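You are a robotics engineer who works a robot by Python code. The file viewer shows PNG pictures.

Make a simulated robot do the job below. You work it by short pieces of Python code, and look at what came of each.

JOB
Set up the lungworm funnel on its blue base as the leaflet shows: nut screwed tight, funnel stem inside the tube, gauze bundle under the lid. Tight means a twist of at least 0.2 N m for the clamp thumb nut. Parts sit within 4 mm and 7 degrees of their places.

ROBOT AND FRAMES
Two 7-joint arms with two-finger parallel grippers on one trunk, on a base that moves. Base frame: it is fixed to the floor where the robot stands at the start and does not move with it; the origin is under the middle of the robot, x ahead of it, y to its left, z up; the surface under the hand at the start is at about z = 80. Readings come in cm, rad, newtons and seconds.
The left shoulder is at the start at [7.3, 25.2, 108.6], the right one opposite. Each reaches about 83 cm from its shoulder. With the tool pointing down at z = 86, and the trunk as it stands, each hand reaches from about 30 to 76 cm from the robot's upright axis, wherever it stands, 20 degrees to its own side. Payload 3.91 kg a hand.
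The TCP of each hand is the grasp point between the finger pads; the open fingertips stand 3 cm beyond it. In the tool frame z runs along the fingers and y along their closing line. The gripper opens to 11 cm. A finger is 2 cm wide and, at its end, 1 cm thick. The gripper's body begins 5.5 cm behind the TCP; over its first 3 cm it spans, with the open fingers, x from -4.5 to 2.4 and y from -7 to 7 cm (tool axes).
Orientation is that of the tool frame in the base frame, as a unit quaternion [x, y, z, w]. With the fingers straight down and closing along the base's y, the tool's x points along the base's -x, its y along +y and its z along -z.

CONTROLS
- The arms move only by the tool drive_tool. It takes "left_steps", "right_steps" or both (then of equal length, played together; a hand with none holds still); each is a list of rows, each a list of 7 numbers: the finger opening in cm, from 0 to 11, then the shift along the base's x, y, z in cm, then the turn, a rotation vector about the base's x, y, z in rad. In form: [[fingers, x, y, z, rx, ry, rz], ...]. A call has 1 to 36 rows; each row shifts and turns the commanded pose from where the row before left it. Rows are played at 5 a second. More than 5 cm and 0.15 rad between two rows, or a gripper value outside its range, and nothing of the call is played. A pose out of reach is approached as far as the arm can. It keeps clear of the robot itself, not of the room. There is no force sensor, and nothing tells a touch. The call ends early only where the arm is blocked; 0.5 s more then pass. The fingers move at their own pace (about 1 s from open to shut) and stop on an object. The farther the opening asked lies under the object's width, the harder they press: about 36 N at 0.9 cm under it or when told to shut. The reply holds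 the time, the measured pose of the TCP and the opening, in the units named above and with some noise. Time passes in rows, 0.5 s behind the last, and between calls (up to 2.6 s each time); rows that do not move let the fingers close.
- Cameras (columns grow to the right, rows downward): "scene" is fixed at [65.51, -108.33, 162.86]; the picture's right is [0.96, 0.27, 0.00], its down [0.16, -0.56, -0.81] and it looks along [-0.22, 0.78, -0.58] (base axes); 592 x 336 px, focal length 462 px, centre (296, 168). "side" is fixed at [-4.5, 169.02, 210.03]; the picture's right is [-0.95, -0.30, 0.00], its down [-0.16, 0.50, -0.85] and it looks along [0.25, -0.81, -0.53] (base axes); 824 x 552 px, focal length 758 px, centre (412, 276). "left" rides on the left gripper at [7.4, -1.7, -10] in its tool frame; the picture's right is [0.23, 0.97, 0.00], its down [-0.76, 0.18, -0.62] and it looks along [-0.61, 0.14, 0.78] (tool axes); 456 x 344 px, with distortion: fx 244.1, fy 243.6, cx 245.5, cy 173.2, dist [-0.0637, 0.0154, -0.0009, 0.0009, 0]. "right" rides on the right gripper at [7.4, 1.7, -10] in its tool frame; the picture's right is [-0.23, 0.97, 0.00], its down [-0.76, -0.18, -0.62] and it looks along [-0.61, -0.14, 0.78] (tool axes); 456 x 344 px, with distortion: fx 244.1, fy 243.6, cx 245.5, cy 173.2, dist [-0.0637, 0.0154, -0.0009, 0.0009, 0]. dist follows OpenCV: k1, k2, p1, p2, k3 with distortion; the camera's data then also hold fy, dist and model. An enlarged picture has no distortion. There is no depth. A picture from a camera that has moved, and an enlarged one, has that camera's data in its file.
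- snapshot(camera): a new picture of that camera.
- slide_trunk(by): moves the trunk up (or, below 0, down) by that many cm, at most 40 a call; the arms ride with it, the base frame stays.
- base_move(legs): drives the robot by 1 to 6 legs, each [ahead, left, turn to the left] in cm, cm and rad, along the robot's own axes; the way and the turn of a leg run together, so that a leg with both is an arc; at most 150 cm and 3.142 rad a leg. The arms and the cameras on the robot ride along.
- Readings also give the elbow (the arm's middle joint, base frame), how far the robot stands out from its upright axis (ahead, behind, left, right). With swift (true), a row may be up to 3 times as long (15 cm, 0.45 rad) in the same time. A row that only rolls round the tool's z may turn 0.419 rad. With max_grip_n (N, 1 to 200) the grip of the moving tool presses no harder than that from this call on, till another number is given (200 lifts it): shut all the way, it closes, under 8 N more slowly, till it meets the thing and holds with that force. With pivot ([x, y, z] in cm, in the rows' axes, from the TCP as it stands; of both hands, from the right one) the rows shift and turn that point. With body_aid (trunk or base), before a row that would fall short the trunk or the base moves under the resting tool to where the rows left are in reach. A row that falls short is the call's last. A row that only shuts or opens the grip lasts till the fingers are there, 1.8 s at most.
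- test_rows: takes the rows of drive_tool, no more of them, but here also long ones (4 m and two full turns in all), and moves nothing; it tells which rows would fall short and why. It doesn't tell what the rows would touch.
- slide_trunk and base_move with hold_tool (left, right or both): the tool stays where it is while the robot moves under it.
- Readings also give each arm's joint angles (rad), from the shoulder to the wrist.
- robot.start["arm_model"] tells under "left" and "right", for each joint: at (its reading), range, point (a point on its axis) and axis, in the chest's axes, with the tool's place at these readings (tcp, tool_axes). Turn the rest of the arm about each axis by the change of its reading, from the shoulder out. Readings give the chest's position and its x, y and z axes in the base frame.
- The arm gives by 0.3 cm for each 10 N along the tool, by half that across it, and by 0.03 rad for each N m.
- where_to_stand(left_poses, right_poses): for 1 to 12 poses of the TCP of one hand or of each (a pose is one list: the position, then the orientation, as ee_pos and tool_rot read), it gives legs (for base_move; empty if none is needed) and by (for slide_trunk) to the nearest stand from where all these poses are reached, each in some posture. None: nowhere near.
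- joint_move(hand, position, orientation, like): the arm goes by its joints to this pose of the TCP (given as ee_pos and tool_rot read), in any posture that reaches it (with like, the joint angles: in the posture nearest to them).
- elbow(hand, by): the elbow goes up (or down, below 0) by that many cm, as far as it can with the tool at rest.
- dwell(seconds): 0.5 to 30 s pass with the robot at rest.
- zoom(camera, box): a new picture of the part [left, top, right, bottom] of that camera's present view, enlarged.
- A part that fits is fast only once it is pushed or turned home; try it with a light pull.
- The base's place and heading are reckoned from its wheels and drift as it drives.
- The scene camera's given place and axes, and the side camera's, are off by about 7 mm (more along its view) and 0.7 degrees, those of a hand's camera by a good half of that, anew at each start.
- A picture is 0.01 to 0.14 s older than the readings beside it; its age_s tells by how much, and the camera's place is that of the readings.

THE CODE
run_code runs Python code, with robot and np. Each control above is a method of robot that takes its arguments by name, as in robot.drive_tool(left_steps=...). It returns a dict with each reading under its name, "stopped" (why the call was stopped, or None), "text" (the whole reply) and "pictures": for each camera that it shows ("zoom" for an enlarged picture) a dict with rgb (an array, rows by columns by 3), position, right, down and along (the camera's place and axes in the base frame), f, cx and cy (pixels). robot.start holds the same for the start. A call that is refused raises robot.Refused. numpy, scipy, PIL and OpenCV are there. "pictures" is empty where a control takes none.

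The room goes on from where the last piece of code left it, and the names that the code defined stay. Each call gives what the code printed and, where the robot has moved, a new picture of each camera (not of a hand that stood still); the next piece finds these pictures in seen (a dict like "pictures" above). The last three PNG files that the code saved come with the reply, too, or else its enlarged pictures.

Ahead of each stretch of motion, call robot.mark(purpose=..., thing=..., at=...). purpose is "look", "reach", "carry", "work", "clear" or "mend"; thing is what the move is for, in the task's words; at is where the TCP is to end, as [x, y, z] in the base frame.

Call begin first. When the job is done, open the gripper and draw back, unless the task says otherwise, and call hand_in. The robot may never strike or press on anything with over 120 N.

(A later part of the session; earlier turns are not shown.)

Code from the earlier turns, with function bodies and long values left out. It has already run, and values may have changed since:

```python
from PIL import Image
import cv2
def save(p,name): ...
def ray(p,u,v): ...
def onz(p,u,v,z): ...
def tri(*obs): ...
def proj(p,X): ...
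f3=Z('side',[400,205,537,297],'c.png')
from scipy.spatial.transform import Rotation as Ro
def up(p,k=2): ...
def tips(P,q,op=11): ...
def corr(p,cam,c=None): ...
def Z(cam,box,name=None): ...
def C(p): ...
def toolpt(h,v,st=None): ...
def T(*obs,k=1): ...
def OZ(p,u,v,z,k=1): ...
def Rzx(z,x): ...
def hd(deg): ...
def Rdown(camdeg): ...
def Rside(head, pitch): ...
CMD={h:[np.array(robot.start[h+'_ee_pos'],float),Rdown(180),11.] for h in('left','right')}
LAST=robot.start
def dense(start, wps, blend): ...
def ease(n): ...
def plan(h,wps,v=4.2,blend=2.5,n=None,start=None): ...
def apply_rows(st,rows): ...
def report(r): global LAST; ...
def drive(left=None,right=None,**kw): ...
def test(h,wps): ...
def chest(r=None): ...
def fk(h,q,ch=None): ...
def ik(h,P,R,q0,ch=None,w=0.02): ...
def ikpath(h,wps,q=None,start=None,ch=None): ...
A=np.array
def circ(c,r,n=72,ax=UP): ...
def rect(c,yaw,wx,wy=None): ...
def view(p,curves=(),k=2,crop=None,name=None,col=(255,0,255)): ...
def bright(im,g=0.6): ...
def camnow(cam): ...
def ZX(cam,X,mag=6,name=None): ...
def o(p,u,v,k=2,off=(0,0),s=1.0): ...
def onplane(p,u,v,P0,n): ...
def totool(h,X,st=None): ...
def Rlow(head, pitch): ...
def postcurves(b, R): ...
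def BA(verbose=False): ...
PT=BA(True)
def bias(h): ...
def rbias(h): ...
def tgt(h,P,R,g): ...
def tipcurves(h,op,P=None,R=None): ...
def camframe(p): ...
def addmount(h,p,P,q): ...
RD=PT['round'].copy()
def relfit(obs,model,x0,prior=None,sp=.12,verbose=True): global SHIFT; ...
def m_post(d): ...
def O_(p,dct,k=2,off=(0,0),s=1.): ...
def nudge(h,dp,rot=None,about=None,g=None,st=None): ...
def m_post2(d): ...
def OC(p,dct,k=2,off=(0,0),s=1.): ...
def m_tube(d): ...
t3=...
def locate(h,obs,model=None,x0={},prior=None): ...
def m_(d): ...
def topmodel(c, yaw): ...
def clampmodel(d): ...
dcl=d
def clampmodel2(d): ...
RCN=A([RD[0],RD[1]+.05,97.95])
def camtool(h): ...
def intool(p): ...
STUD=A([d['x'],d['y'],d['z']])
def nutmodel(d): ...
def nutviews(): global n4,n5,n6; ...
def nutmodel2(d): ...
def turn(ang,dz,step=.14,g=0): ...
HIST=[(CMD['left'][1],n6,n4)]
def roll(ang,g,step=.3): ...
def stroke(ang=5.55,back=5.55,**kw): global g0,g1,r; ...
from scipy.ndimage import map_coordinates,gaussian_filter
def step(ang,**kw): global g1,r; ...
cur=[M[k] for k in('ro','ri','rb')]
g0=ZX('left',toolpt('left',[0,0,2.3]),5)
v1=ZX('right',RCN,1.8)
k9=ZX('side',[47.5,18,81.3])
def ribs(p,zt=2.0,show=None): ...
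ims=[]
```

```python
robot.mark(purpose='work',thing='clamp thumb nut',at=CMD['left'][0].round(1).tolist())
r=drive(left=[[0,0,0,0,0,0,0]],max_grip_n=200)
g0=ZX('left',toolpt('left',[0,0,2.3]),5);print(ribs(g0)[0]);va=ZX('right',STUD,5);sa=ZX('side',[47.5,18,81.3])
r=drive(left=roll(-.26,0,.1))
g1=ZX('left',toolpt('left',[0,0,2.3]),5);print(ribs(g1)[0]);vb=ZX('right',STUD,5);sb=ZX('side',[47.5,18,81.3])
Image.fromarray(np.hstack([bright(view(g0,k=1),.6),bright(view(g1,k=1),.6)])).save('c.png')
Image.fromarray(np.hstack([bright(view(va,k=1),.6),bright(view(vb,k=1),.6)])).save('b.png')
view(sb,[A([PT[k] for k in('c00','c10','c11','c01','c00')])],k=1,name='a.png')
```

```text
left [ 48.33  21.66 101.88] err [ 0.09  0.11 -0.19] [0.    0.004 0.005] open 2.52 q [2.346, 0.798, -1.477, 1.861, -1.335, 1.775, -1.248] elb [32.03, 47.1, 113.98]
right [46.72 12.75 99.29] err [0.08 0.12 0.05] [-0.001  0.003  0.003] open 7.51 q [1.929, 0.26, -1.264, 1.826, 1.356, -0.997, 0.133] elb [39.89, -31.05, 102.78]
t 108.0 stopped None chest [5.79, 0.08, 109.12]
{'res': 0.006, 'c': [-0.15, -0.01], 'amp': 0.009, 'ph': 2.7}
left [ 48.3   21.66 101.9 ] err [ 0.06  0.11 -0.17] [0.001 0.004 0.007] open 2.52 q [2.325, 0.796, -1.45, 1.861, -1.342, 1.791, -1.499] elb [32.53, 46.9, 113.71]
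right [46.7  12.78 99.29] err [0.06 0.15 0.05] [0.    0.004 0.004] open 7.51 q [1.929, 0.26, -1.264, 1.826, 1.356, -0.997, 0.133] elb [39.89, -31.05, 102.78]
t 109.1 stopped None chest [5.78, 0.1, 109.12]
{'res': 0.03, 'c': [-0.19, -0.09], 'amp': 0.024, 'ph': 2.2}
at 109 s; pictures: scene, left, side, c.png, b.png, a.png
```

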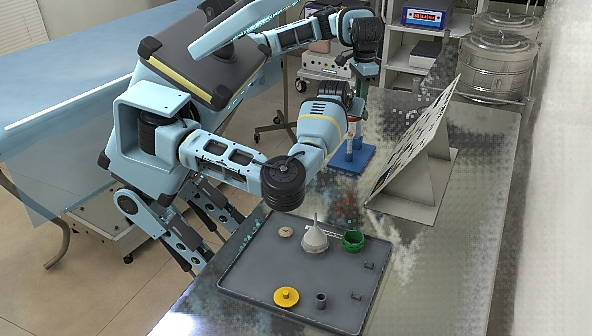

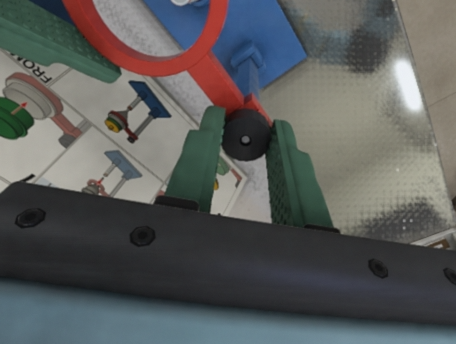

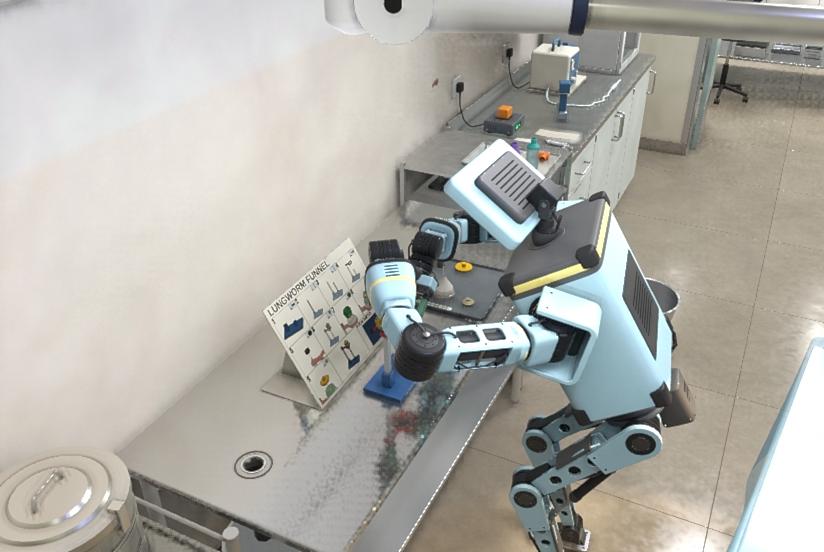

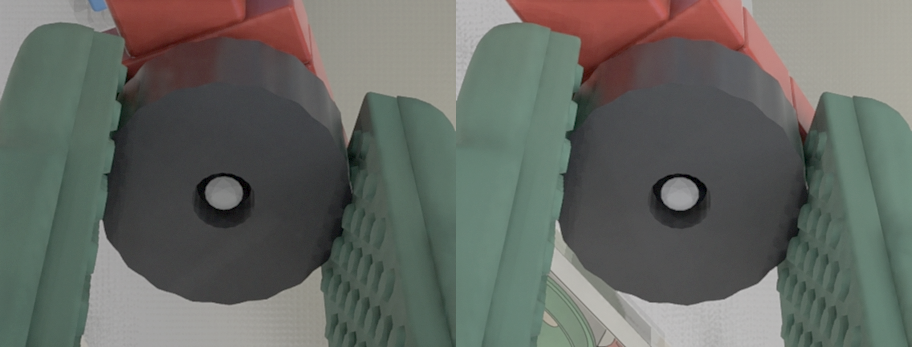

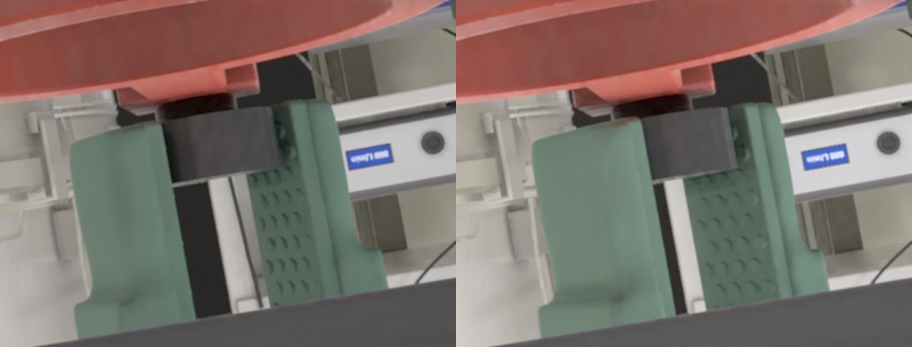

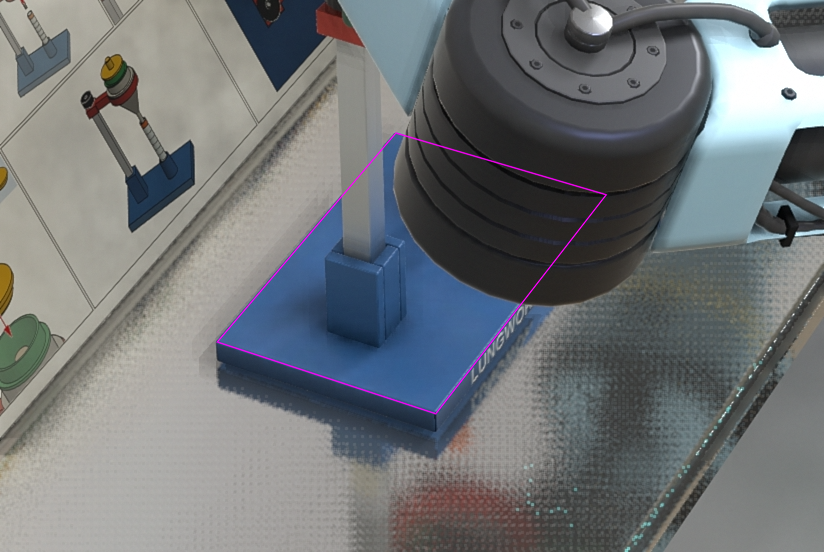

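```python
robot.mark(purpose='work',thing='clamp thumb nut',at=CMD['left'][0].round(1).tolist())
def fin(a):
    global g0,g1,va,vb,r
    g0,va=g1,vb
    r=drive(left=roll(-a,0,.13))
    g1=ZX('left',toolpt('left',[0,0,2.3]),5);print(ribs(g1)[0]);vb=ZX('right',STUD,5);sb=ZX('side',[47.5,18,81.3])
    Image.fromarray(np.hstack([bright(view(g0,k=1),.6),bright(view(g1,k=1),.6)])).save('c.png')
    Image.fromarray(np.hstack([bright(view(va,k=1),.6),bright(view(vb,k=1),.6)])).save('b.png')
    view(sb,[A([PT[k] for k in('c00','c10','c11','c01','c00')])],k=1,name='a.png')
    for p in (g0,g1):print('cam heading',np.degrees(np.arctan2(p['along'][1],p['along'][0])).round(2))
    print([l for l in r['text'].split('\n') if 'allow' in l])
fin(.45)
```

```text
left [ 48.3   21.68 101.9 ] err [ 0.06  0.13 -0.17] [0.002 0.    0.006] open 2.52 q [2.314, 0.794, -1.431, 1.862, -1.351, 1.801, -1.946] elb [32.14, 46.96, 113.22]
right [46.71 12.77 99.29] err [0.07 0.14 0.05] [-0.003  0.003  0.002] open 7.52 q [1.93, 0.26, -1.262, 1.826, 1.356, -0.998, 0.133] elb [39.89, -31.05, 102.78]
t 110.7 stopped None chest [5.75, 0.08, 109.11]
{'res': 0.005, 'c': [-0.16, -0.01], 'amp': 0.009, 'ph': 0.7}
cam heading 44.54
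cam heading 18.59
["left joints allow a turn about the tool's z of: [1.047, -5.061]"]
at 111 s; pictures: scene, left, side, c.png, b.png, a.png
```

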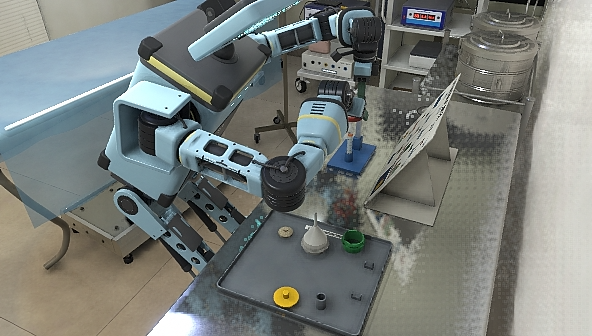

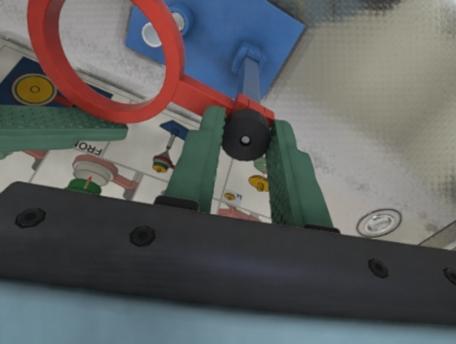

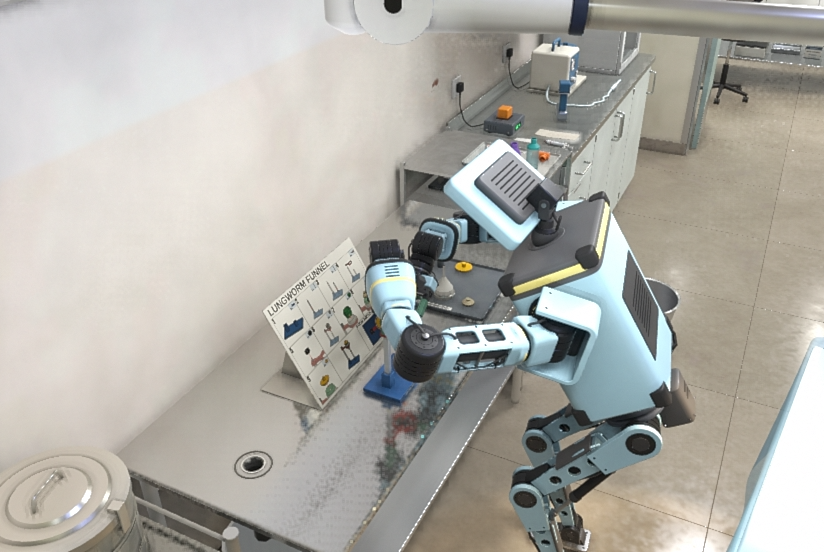

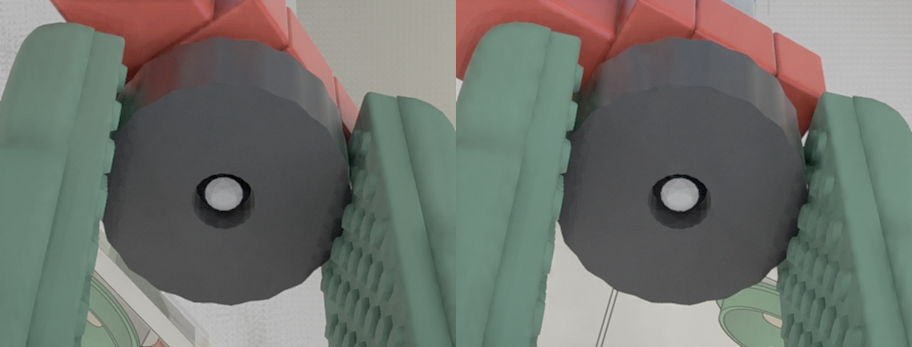

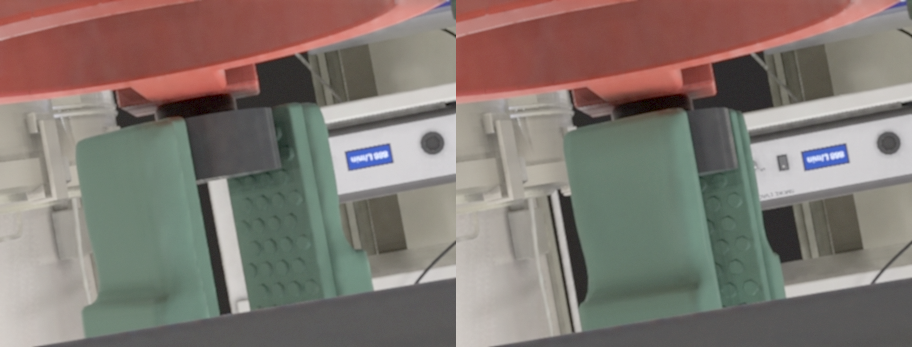

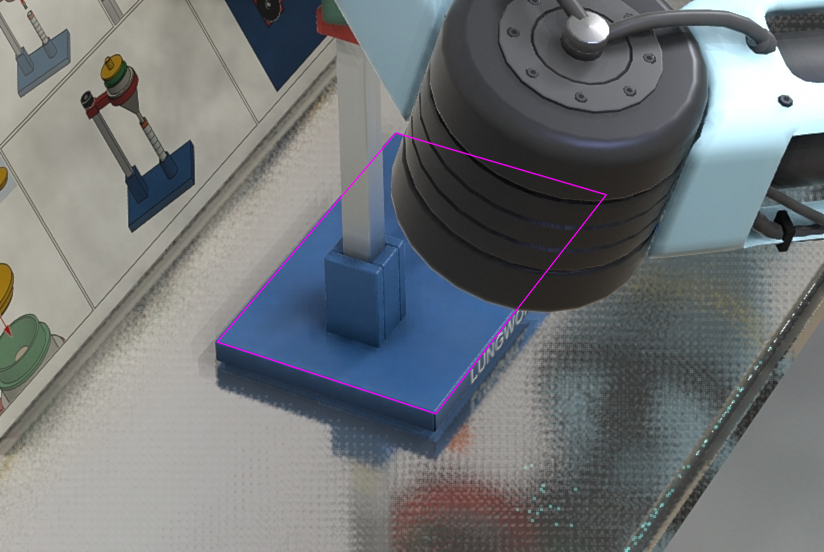

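```python
robot.mark(purpose='work',thing='clamp thumb nut',at=CMD['left'][0].round(1).tolist())
fin(.5)
```

```text
left [ 48.33  21.69 101.86] err [ 0.09  0.14 -0.21] [0.002 0.002 0.007] open 2.52 q [2.276, 0.791, -1.382, 1.861, -1.368, 1.829, -2.44] elb [32.49, 46.9, 112.4]
right [46.72 12.77 99.27] err [0.08 0.14 0.03] [-0.     0.004  0.002] open 7.52 q [1.93, 0.26, -1.264, 1.826, 1.356, -0.998, 0.133] elb [39.89, -31.05, 102.78]
t 112.3 stopped None chest [5.76, 0.08, 109.1]
{'res': 0.042, 'c': [-0.22, -0.14], 'amp': 0.042, 'ph': -3.3}
cam heading 18.59
cam heading -9.93
["left joints allow a turn about the tool's z of: [0.524, -5.585]"]
at 112 s; pictures: scene, left, side, c.png, b.png, a.png
```

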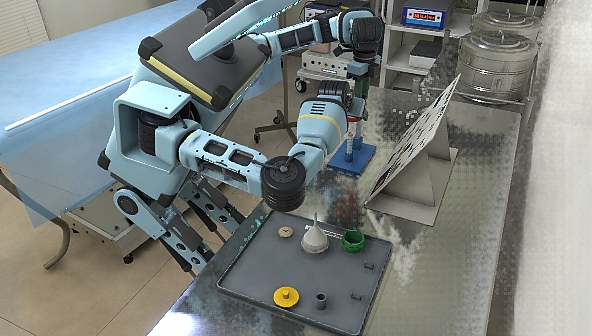

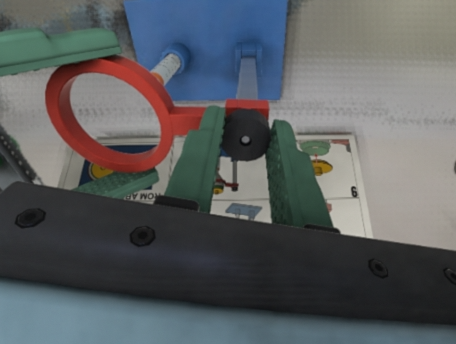

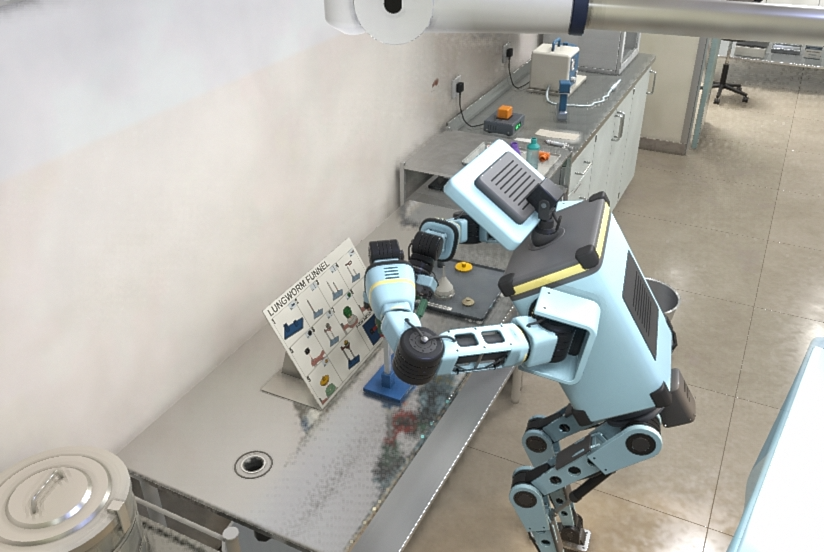

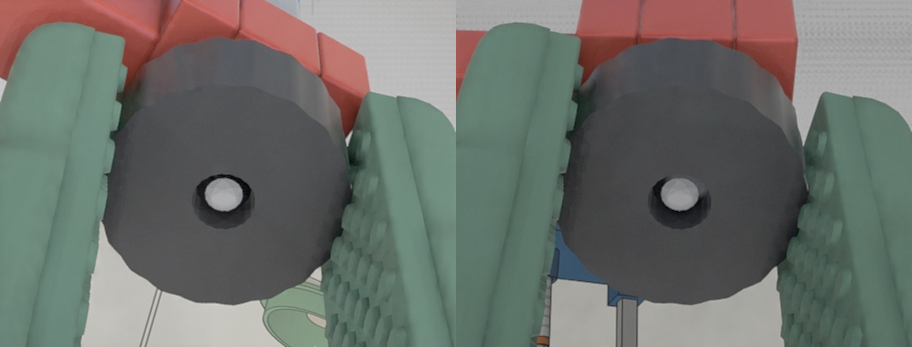

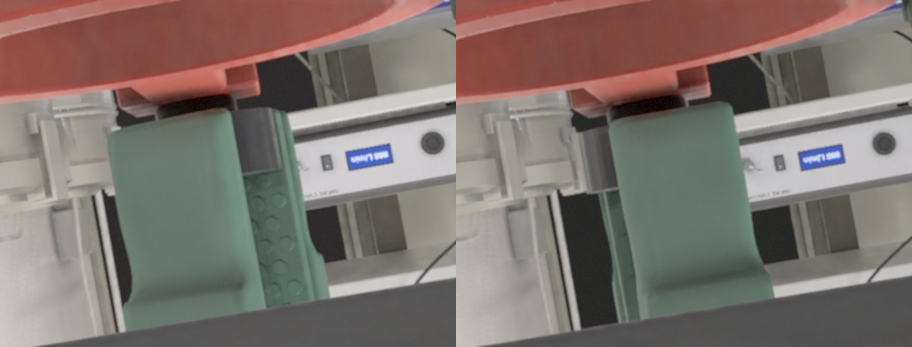

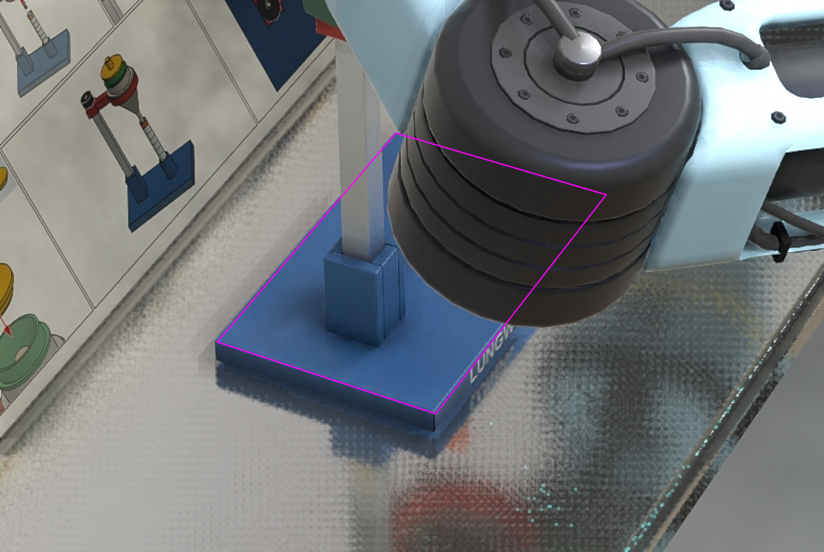

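```python
robot.mark(purpose='work',thing='clamp thumb nut',at=CMD['left'][0].round(1).tolist())
fin(.36)
```

```text
left [ 48.31  21.69 101.84] err [ 0.07  0.14 -0.23] [0.004 0.    0.011] open 2.52 q [2.276, 0.791, -1.377, 1.864, -1.37, 1.833, -2.791] elb [32.64, 46.59, 112.77]
right [46.7  12.78 99.28] err [0.06 0.15 0.04] [-0.     0.004  0.002] open 7.52 q [1.934, 0.258, -1.26, 1.826, 1.36, -1.002, 0.134] elb [40.17, -30.99, 102.82]
t 113.5 stopped None chest [5.78, -0.01, 108.99]
{'res': 0.007, 'c': [-0.16, -0.01], 'amp': 0.009, 'ph': -0.0}
cam heading -9.93
cam heading -30.42
["left joints allow a turn about the tool's z of: [0.175, -5.934]"]
at 113 s; pictures: scene, left, side, c.png, b.png, a.png
```

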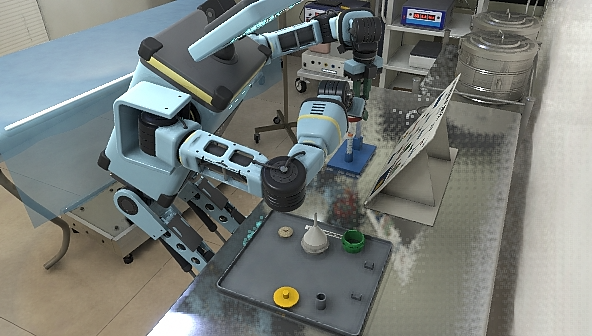

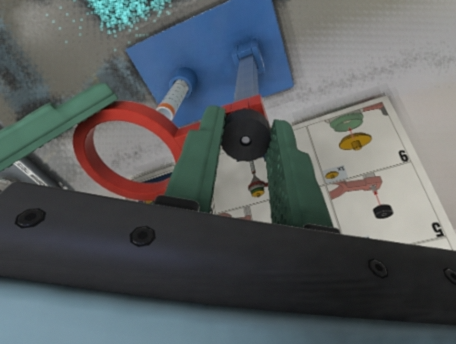

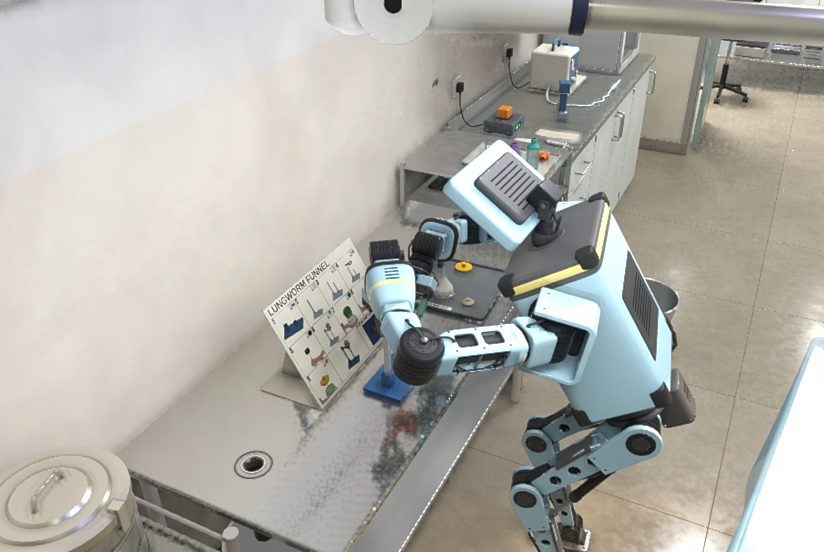

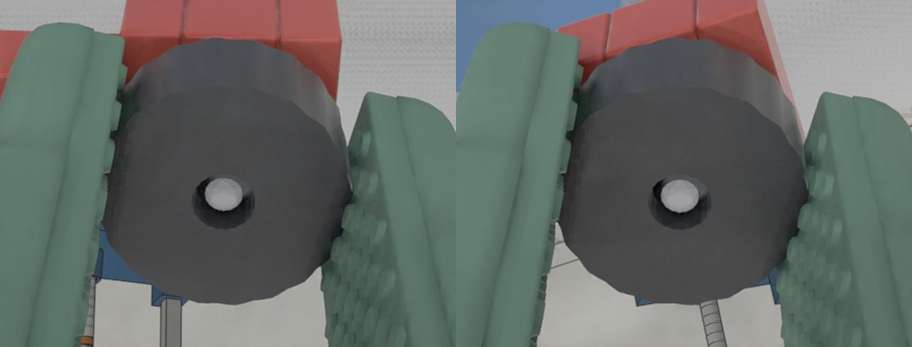

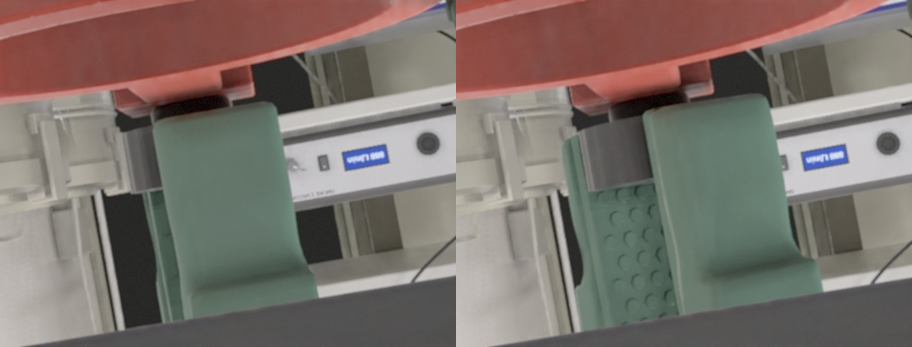

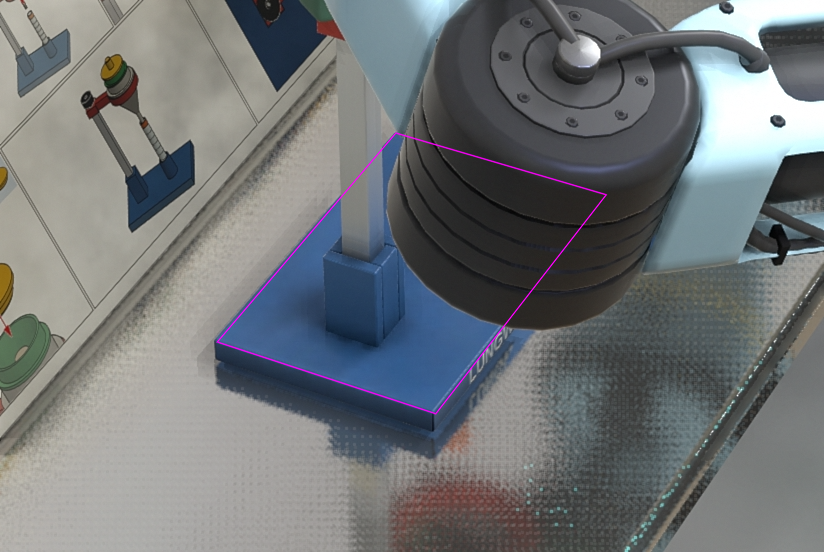

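```python
def grabfar():
    return [Z('left',b) for b in([310,100,430,190],[10,10,130,100],[300,5,420,95])]
def shiftof(a,b):
    ga,gb=[cv2.cvtColor(p['rgb'],cv2.COLOR_RGB2GRAY).astype(np.float32) for p in(a,b)]
    w=cv2.createHanningWindow(ga.shape[::-1],cv2.CV_32F);return cv2.phaseCorrelate(ga,gb,w)
def yawspring(fa,fb):
    # fit a small camera motion (yaw + shift) to tracked points at known rough depths
    rows=[];rhs=[]
    for a_,b_ in zip(fa,fb):
        ga,gb=[cv2.cvtColor(p['rgb'],cv2.COLOR_RGB2GRAY) for p in(a_,b_)]
        pts_=cv2.goodFeaturesToTrack(ga,60,.03,12)
        if pts_ is None:continue
        p2_,st,_=cv2.calcOpticalFlowPyrLK(ga,gb,pts_,None,winSize=(25,25))
        d_=(p2_-pts_)[st[:,0]==1][:,0];P_=pts_[st[:,0]==1][:,0];m=np.median(d_,0);uv=np.median(P_,0)
        o_,dr=ray(C(a_),*uv);X=o_+dr*min((o_[2]-82)/-dr[2],40);c0=A([48.3,21.7,0])
        X2=c0+Ro.from_rotvec([0,0,.01]).apply(X-c0);j=(proj(C(a_),X2)[0]-proj(C(a_),X)[0])/.01
        print('flow',m.round(2),'px per rad',j.round(0),'-> hand turned clockwise by',round(float(m@j/(j@j)),4))
fa=grabfar()
robot.mark(purpose='work',thing='clamp thumb nut',at=CMD['left'][0].round(1).tolist())
r=drive(left=[[3.7,0,0,0,0,0,0]])
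fb=grabfar();yawspring(fa,fb)
print(fa[0]['along'],fb[0]['along'],fa[0]['position'],fb[0]['position'])
Image.fromarray(np.vstack([np.hstack([p['rgb'] for p in f]) for f in(fa,fb)])).save('a.png')
```

```text
left [ 48.15  21.65 101.93] err [-0.09  0.1  -0.14] [0.004 0.    0.   ] open 3.73 q [2.276, 0.791, -1.375, 1.866, -1.372, 1.833, -2.803] elb [32.64, 46.59, 112.77]
right [46.7  12.73 99.29] err [0.06 0.1  0.05] [0.001 0.005 0.003] open 7.51 q [1.934, 0.258, -1.26, 1.826, 1.358, -1.0, 0.134] elb [40.17, -30.99, 102.82]
t 114.9 stopped None chest [5.76, -0.06, 108.99]
flow [ 8.55 -5.  ] px per rad [ 446. -354.] -> hand turned clockwise by 0.0172
flow [6.35 6.29] px per rad [ 39. 575.] -> hand turned clockwise by 0.0116
flow [ 0.13 -3.52] px per rad [ 228. -505.] -> hand turned clockwise by 0.0059
[ 0.5362 -0.3148 -0.7832] [ 0.5346 -0.3184 -0.7828] [ 41.84  25.57 111.91] [ 41.75  25.57 111.96]
at 115 s; pictures: scene, left, side, a.png
```

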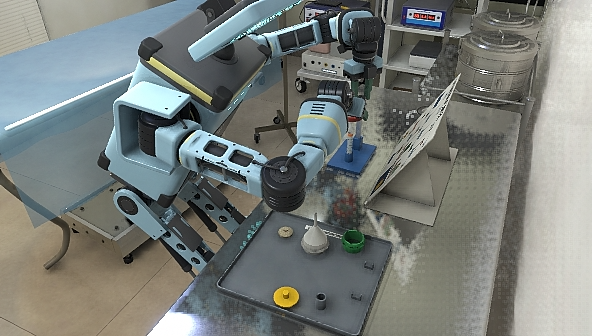

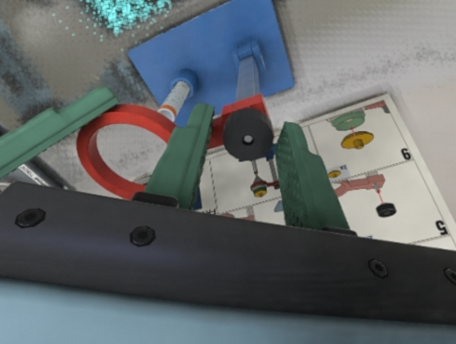

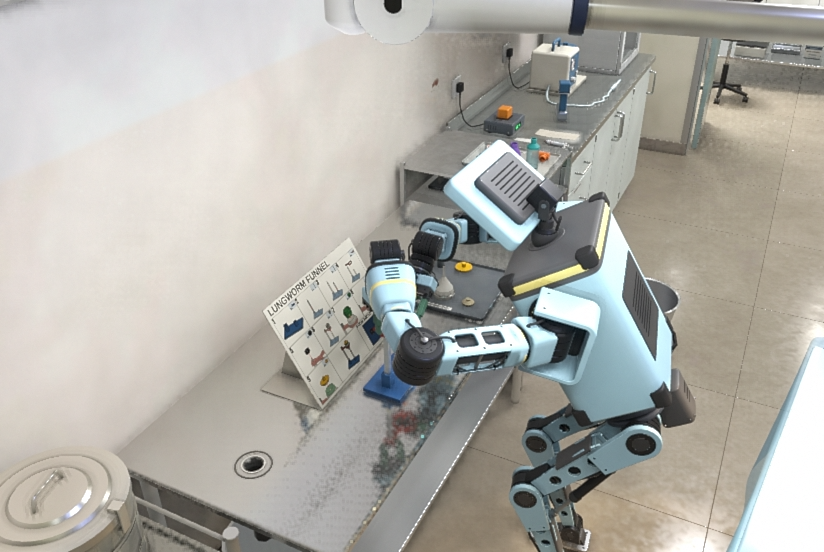

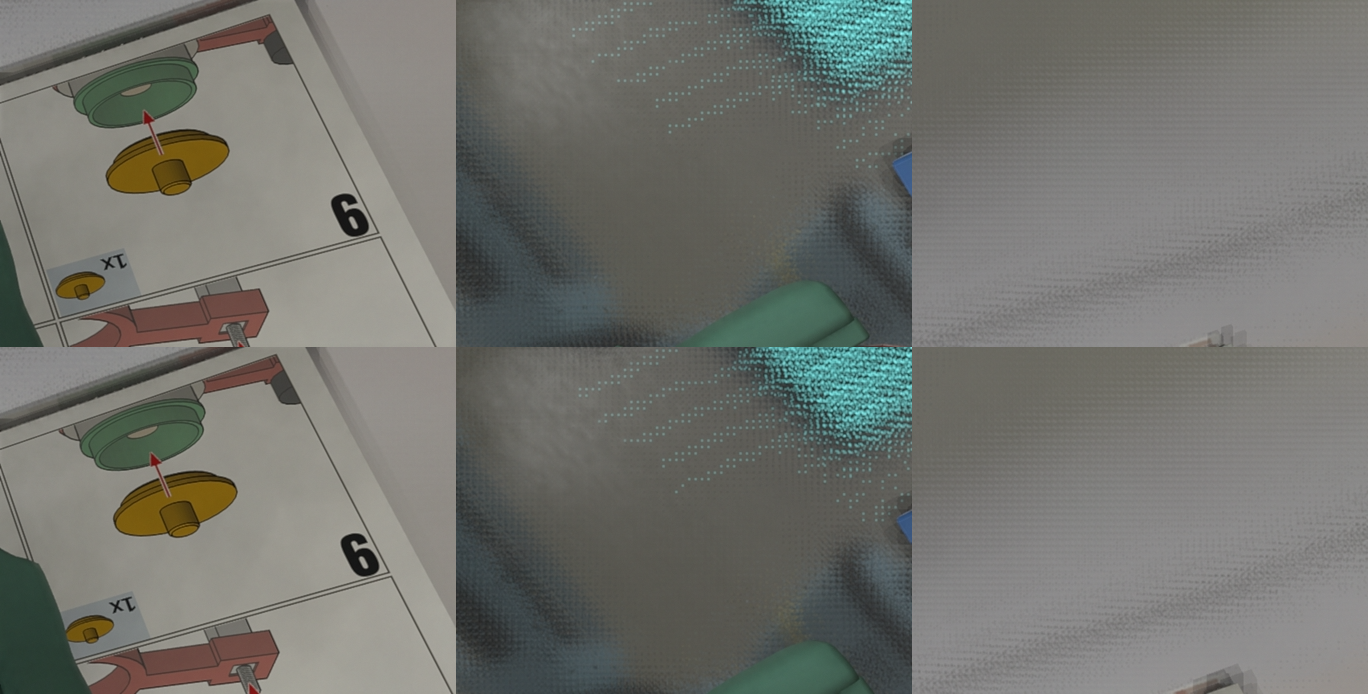

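```python
robot.mark(purpose='work',thing='clamp thumb nut',at=CMD['left'][0].round(1).tolist())
r=drive(left=[[3.7,0,0,.1,0,0,0]]+roll(np.radians(150),3.7,.4)+[[0,0,0,0,0,0,0]])
g1=ZX('left',toolpt('left',[0,0,2.3]),5);print(ribs(g1)[0]);vb=ZX('right',STUD,5)
fin(1.0)
```

```text
left [ 48.36  21.74 102.01] err [ 0.12  0.19 -0.16] [ 0.003  0.    -0.001] open 2.53 q [2.393, 0.801, -1.527, 1.861, -1.312, 1.747, -0.211] elb [31.73, 46.68, 115.25]
right [46.71 12.74 99.29] err [0.07 0.11 0.05] [0.001 0.005 0.003] open 7.51 q [1.932, 0.26, -1.262, 1.826, 1.358, -1.0, 0.133] elb [40.03, -30.75, 102.92]
t 118.0 stopped None chest [5.73, -0.01, 108.92]
{'res': 0.006, 'c': [0.02, -0.03], 'amp': 0.007, 'ph': 3.7}
left [ 48.36  21.74 101.98] err [ 0.12  0.19 -0.19] [0.003 0.003 0.01 ] open 2.53 q [2.342, 0.798, -1.47, 1.861, -1.335, 1.78, -1.192] elb [31.89, 46.76, 114.1]
right [46.6  12.74 99.3 ] err [-0.04  0.11  0.06] [-0.002  0.005  0.004] open 7.55 q [1.929, 0.26, -1.264, 1.826, 1.356, -0.998, 0.133] elb [39.91, -30.88, 102.8]
t 120.6 stopped None chest [5.67, 0.07, 109.06]
{'res': 0.007, 'c': [0.02, -0.03], 'amp': 0.007, 'ph': 3.1}
cam heading 118.78
cam heading 62.32
["left joints allow a turn about the tool's z of: [1.745, -4.363]"]
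at 121 s; pictures: scene, left, side, c.png, b.png, a.png
```

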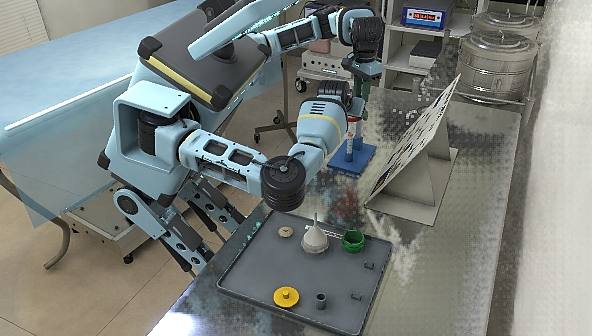

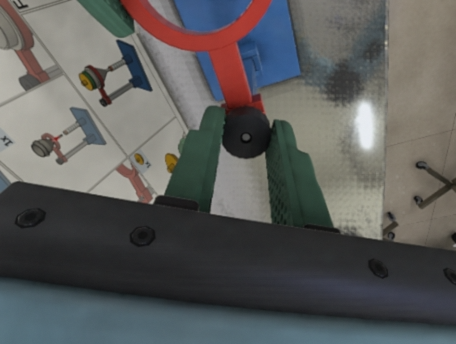

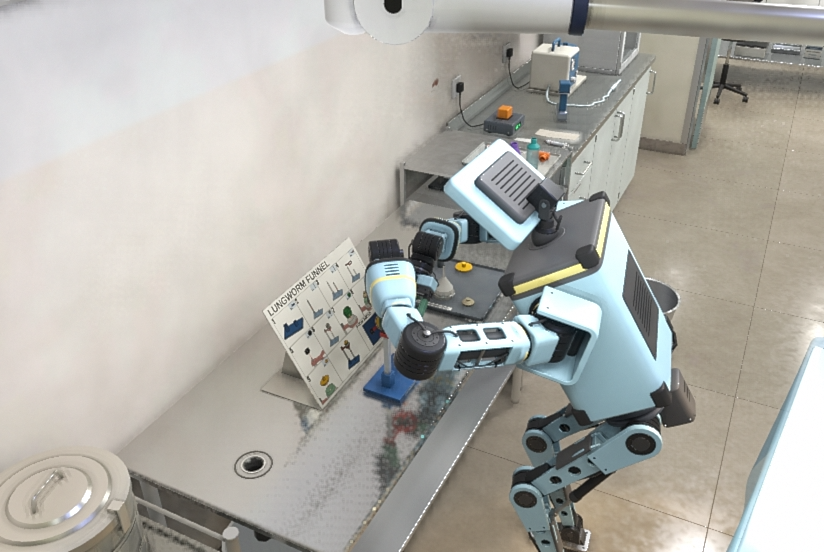

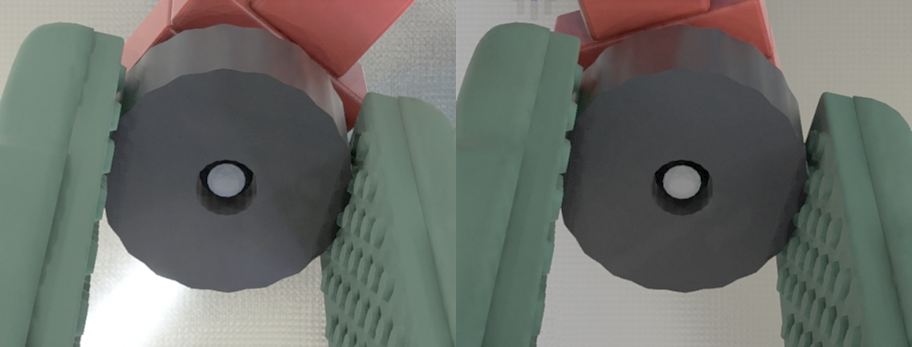

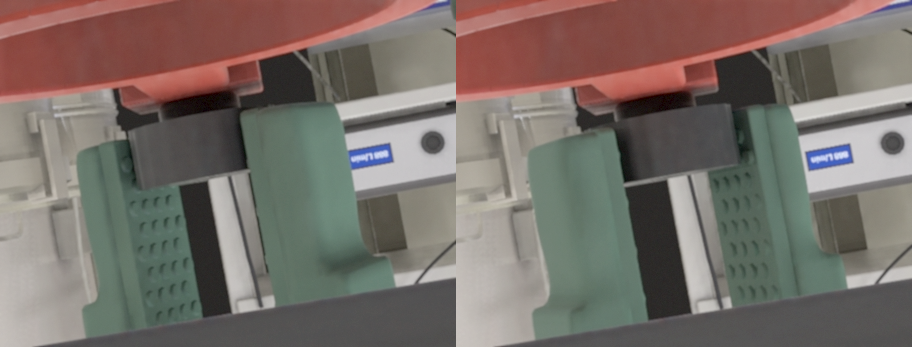

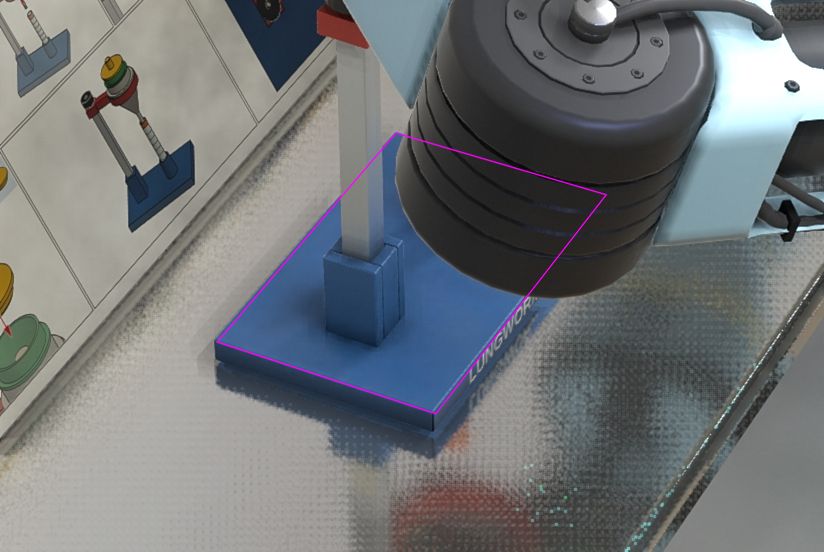

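```python
qa=LAST['left_joint angles']
robot.mark(purpose='clear',thing='clamp thumb nut',at=CMD['left'][0].round(1).tolist())
r=drive(left=[[4.5,0,0,0,0,0,0]]);print('wrist sprang',round(r['left_joint angles'][6]-qa[6],3))
e1=ZX('right',[47,16,93.5],1.3);e2=ZX('scene',[46.9,14.1,88]);e3=ZX('left',[47.2,16,96],1.5)
M=clampmodel(dict(dcl,dx=0,dy=0,dz=.09,rx=0,ry=0,yaw=0));cur=[M[k] for k in('ro','ri')]+[circ([RD[0],RD[1],91.4],.8),circ(RD,1.24),A([PT[k] for k in('c00','c10','c11','c01','c00')])]
Image.fromarray(bright(view(e1,cur),.7)).save('a.png');view(e2,cur,name='b.png');Image.fromarray(bright(view(e3,cur),.7)).save('c.png')
```

```text
left [ 48.34  21.69 101.98] err [ 0.1   0.14 -0.19] [ 0.003  0.003 -0.001] open 4.54 q [2.342, 0.796, -1.47, 1.861, -1.335, 1.78, -1.203] elb [31.89, 46.76, 114.1]
right [46.74 12.61 99.2 ] err [ 0.1  -0.02 -0.04] [-0.001  0.003  0.003] open 7.5 q [1.929, 0.26, -1.264, 1.826, 1.356, -0.997, 0.133] elb [39.91, -30.88, 102.8]
t 121.3 stopped None chest [5.67, 0.06, 109.06]
wrist sprang -0.011
at 121 s; pictures: scene, left, side, a.png, b.png, c.png
```

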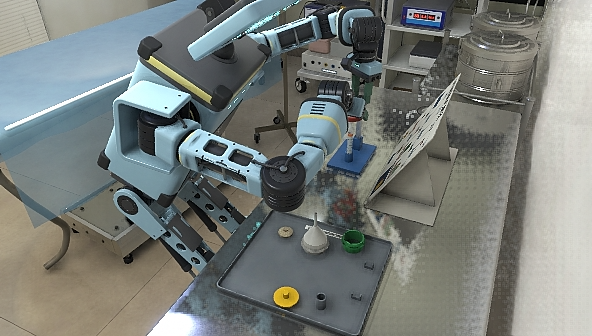

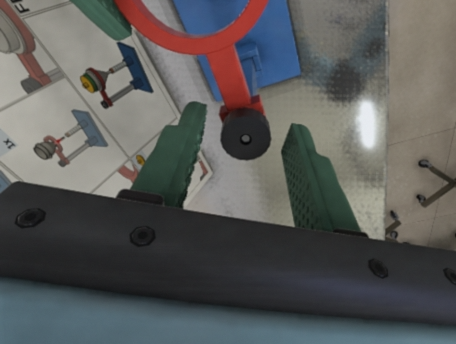

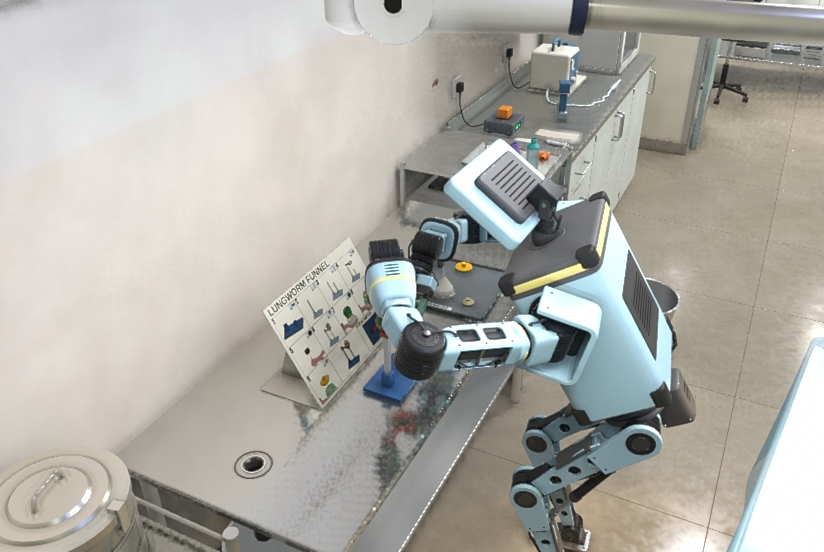

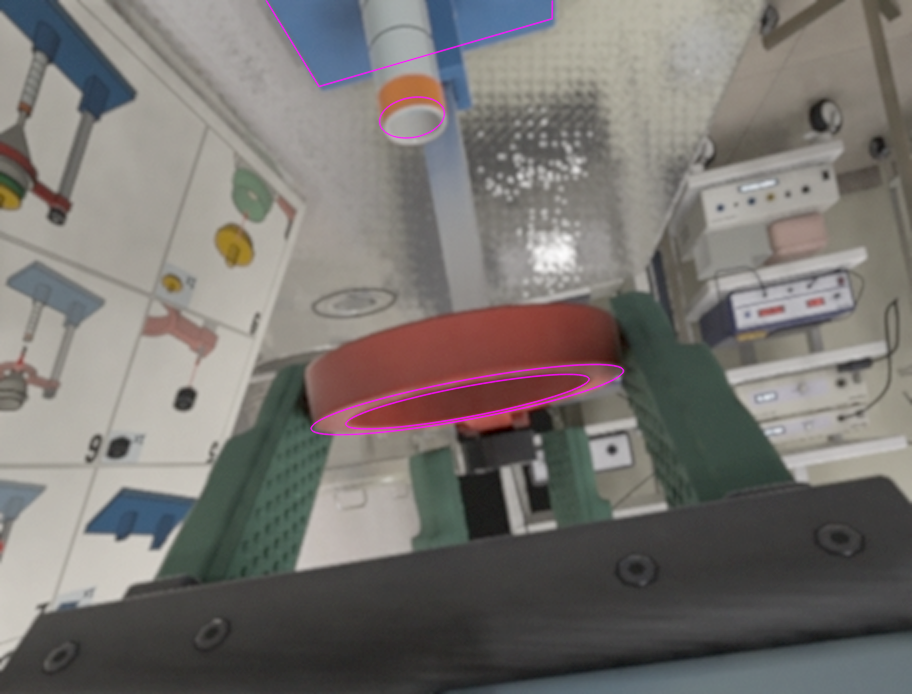

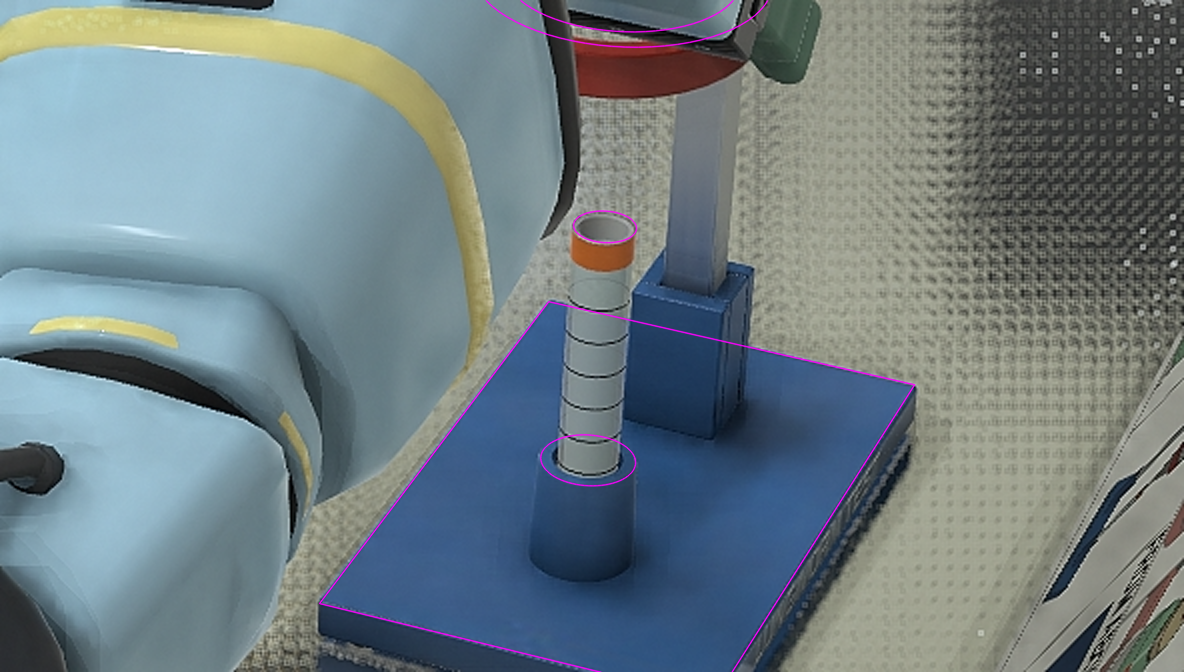

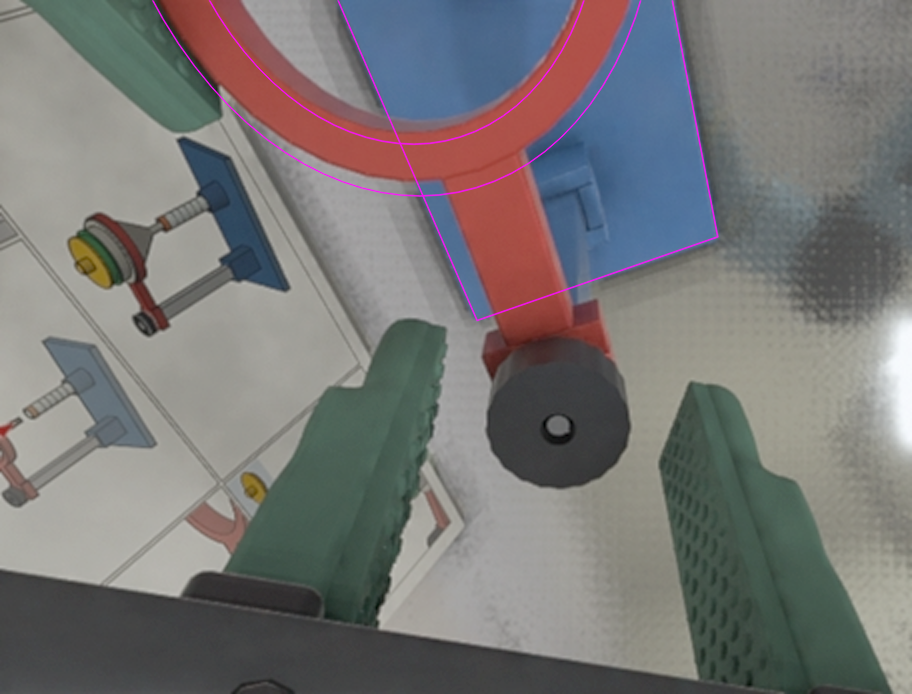

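```python
FT=PT['ftip'].copy();print(FT)
def prof(c,pr): return [circ([c[0],c[1],z],r_) for z,r_ in pr]
u1=ZX('scene',FT-[0,0,6])
fp=[(80.3,2.85),(81.95,3.45),(82.25,3.45),(82.25,2.85),(83.6,2.85),(87.5,.45),(91.4,.33)]
view(u1,prof(FT,fp),k=3,crop=(500,0,1300,1008),name='a.png')
view(t3,prof(FT,fp),k=2,name='b.png');view(f3,prof(FT,fp),k=4,crop=(700,1350,1500,2208),name='c.png')
```

```text
[ 45.92311131 -25.49686606  91.38877712]
at 121 s; pictures: a.png, b.png, c.png
```

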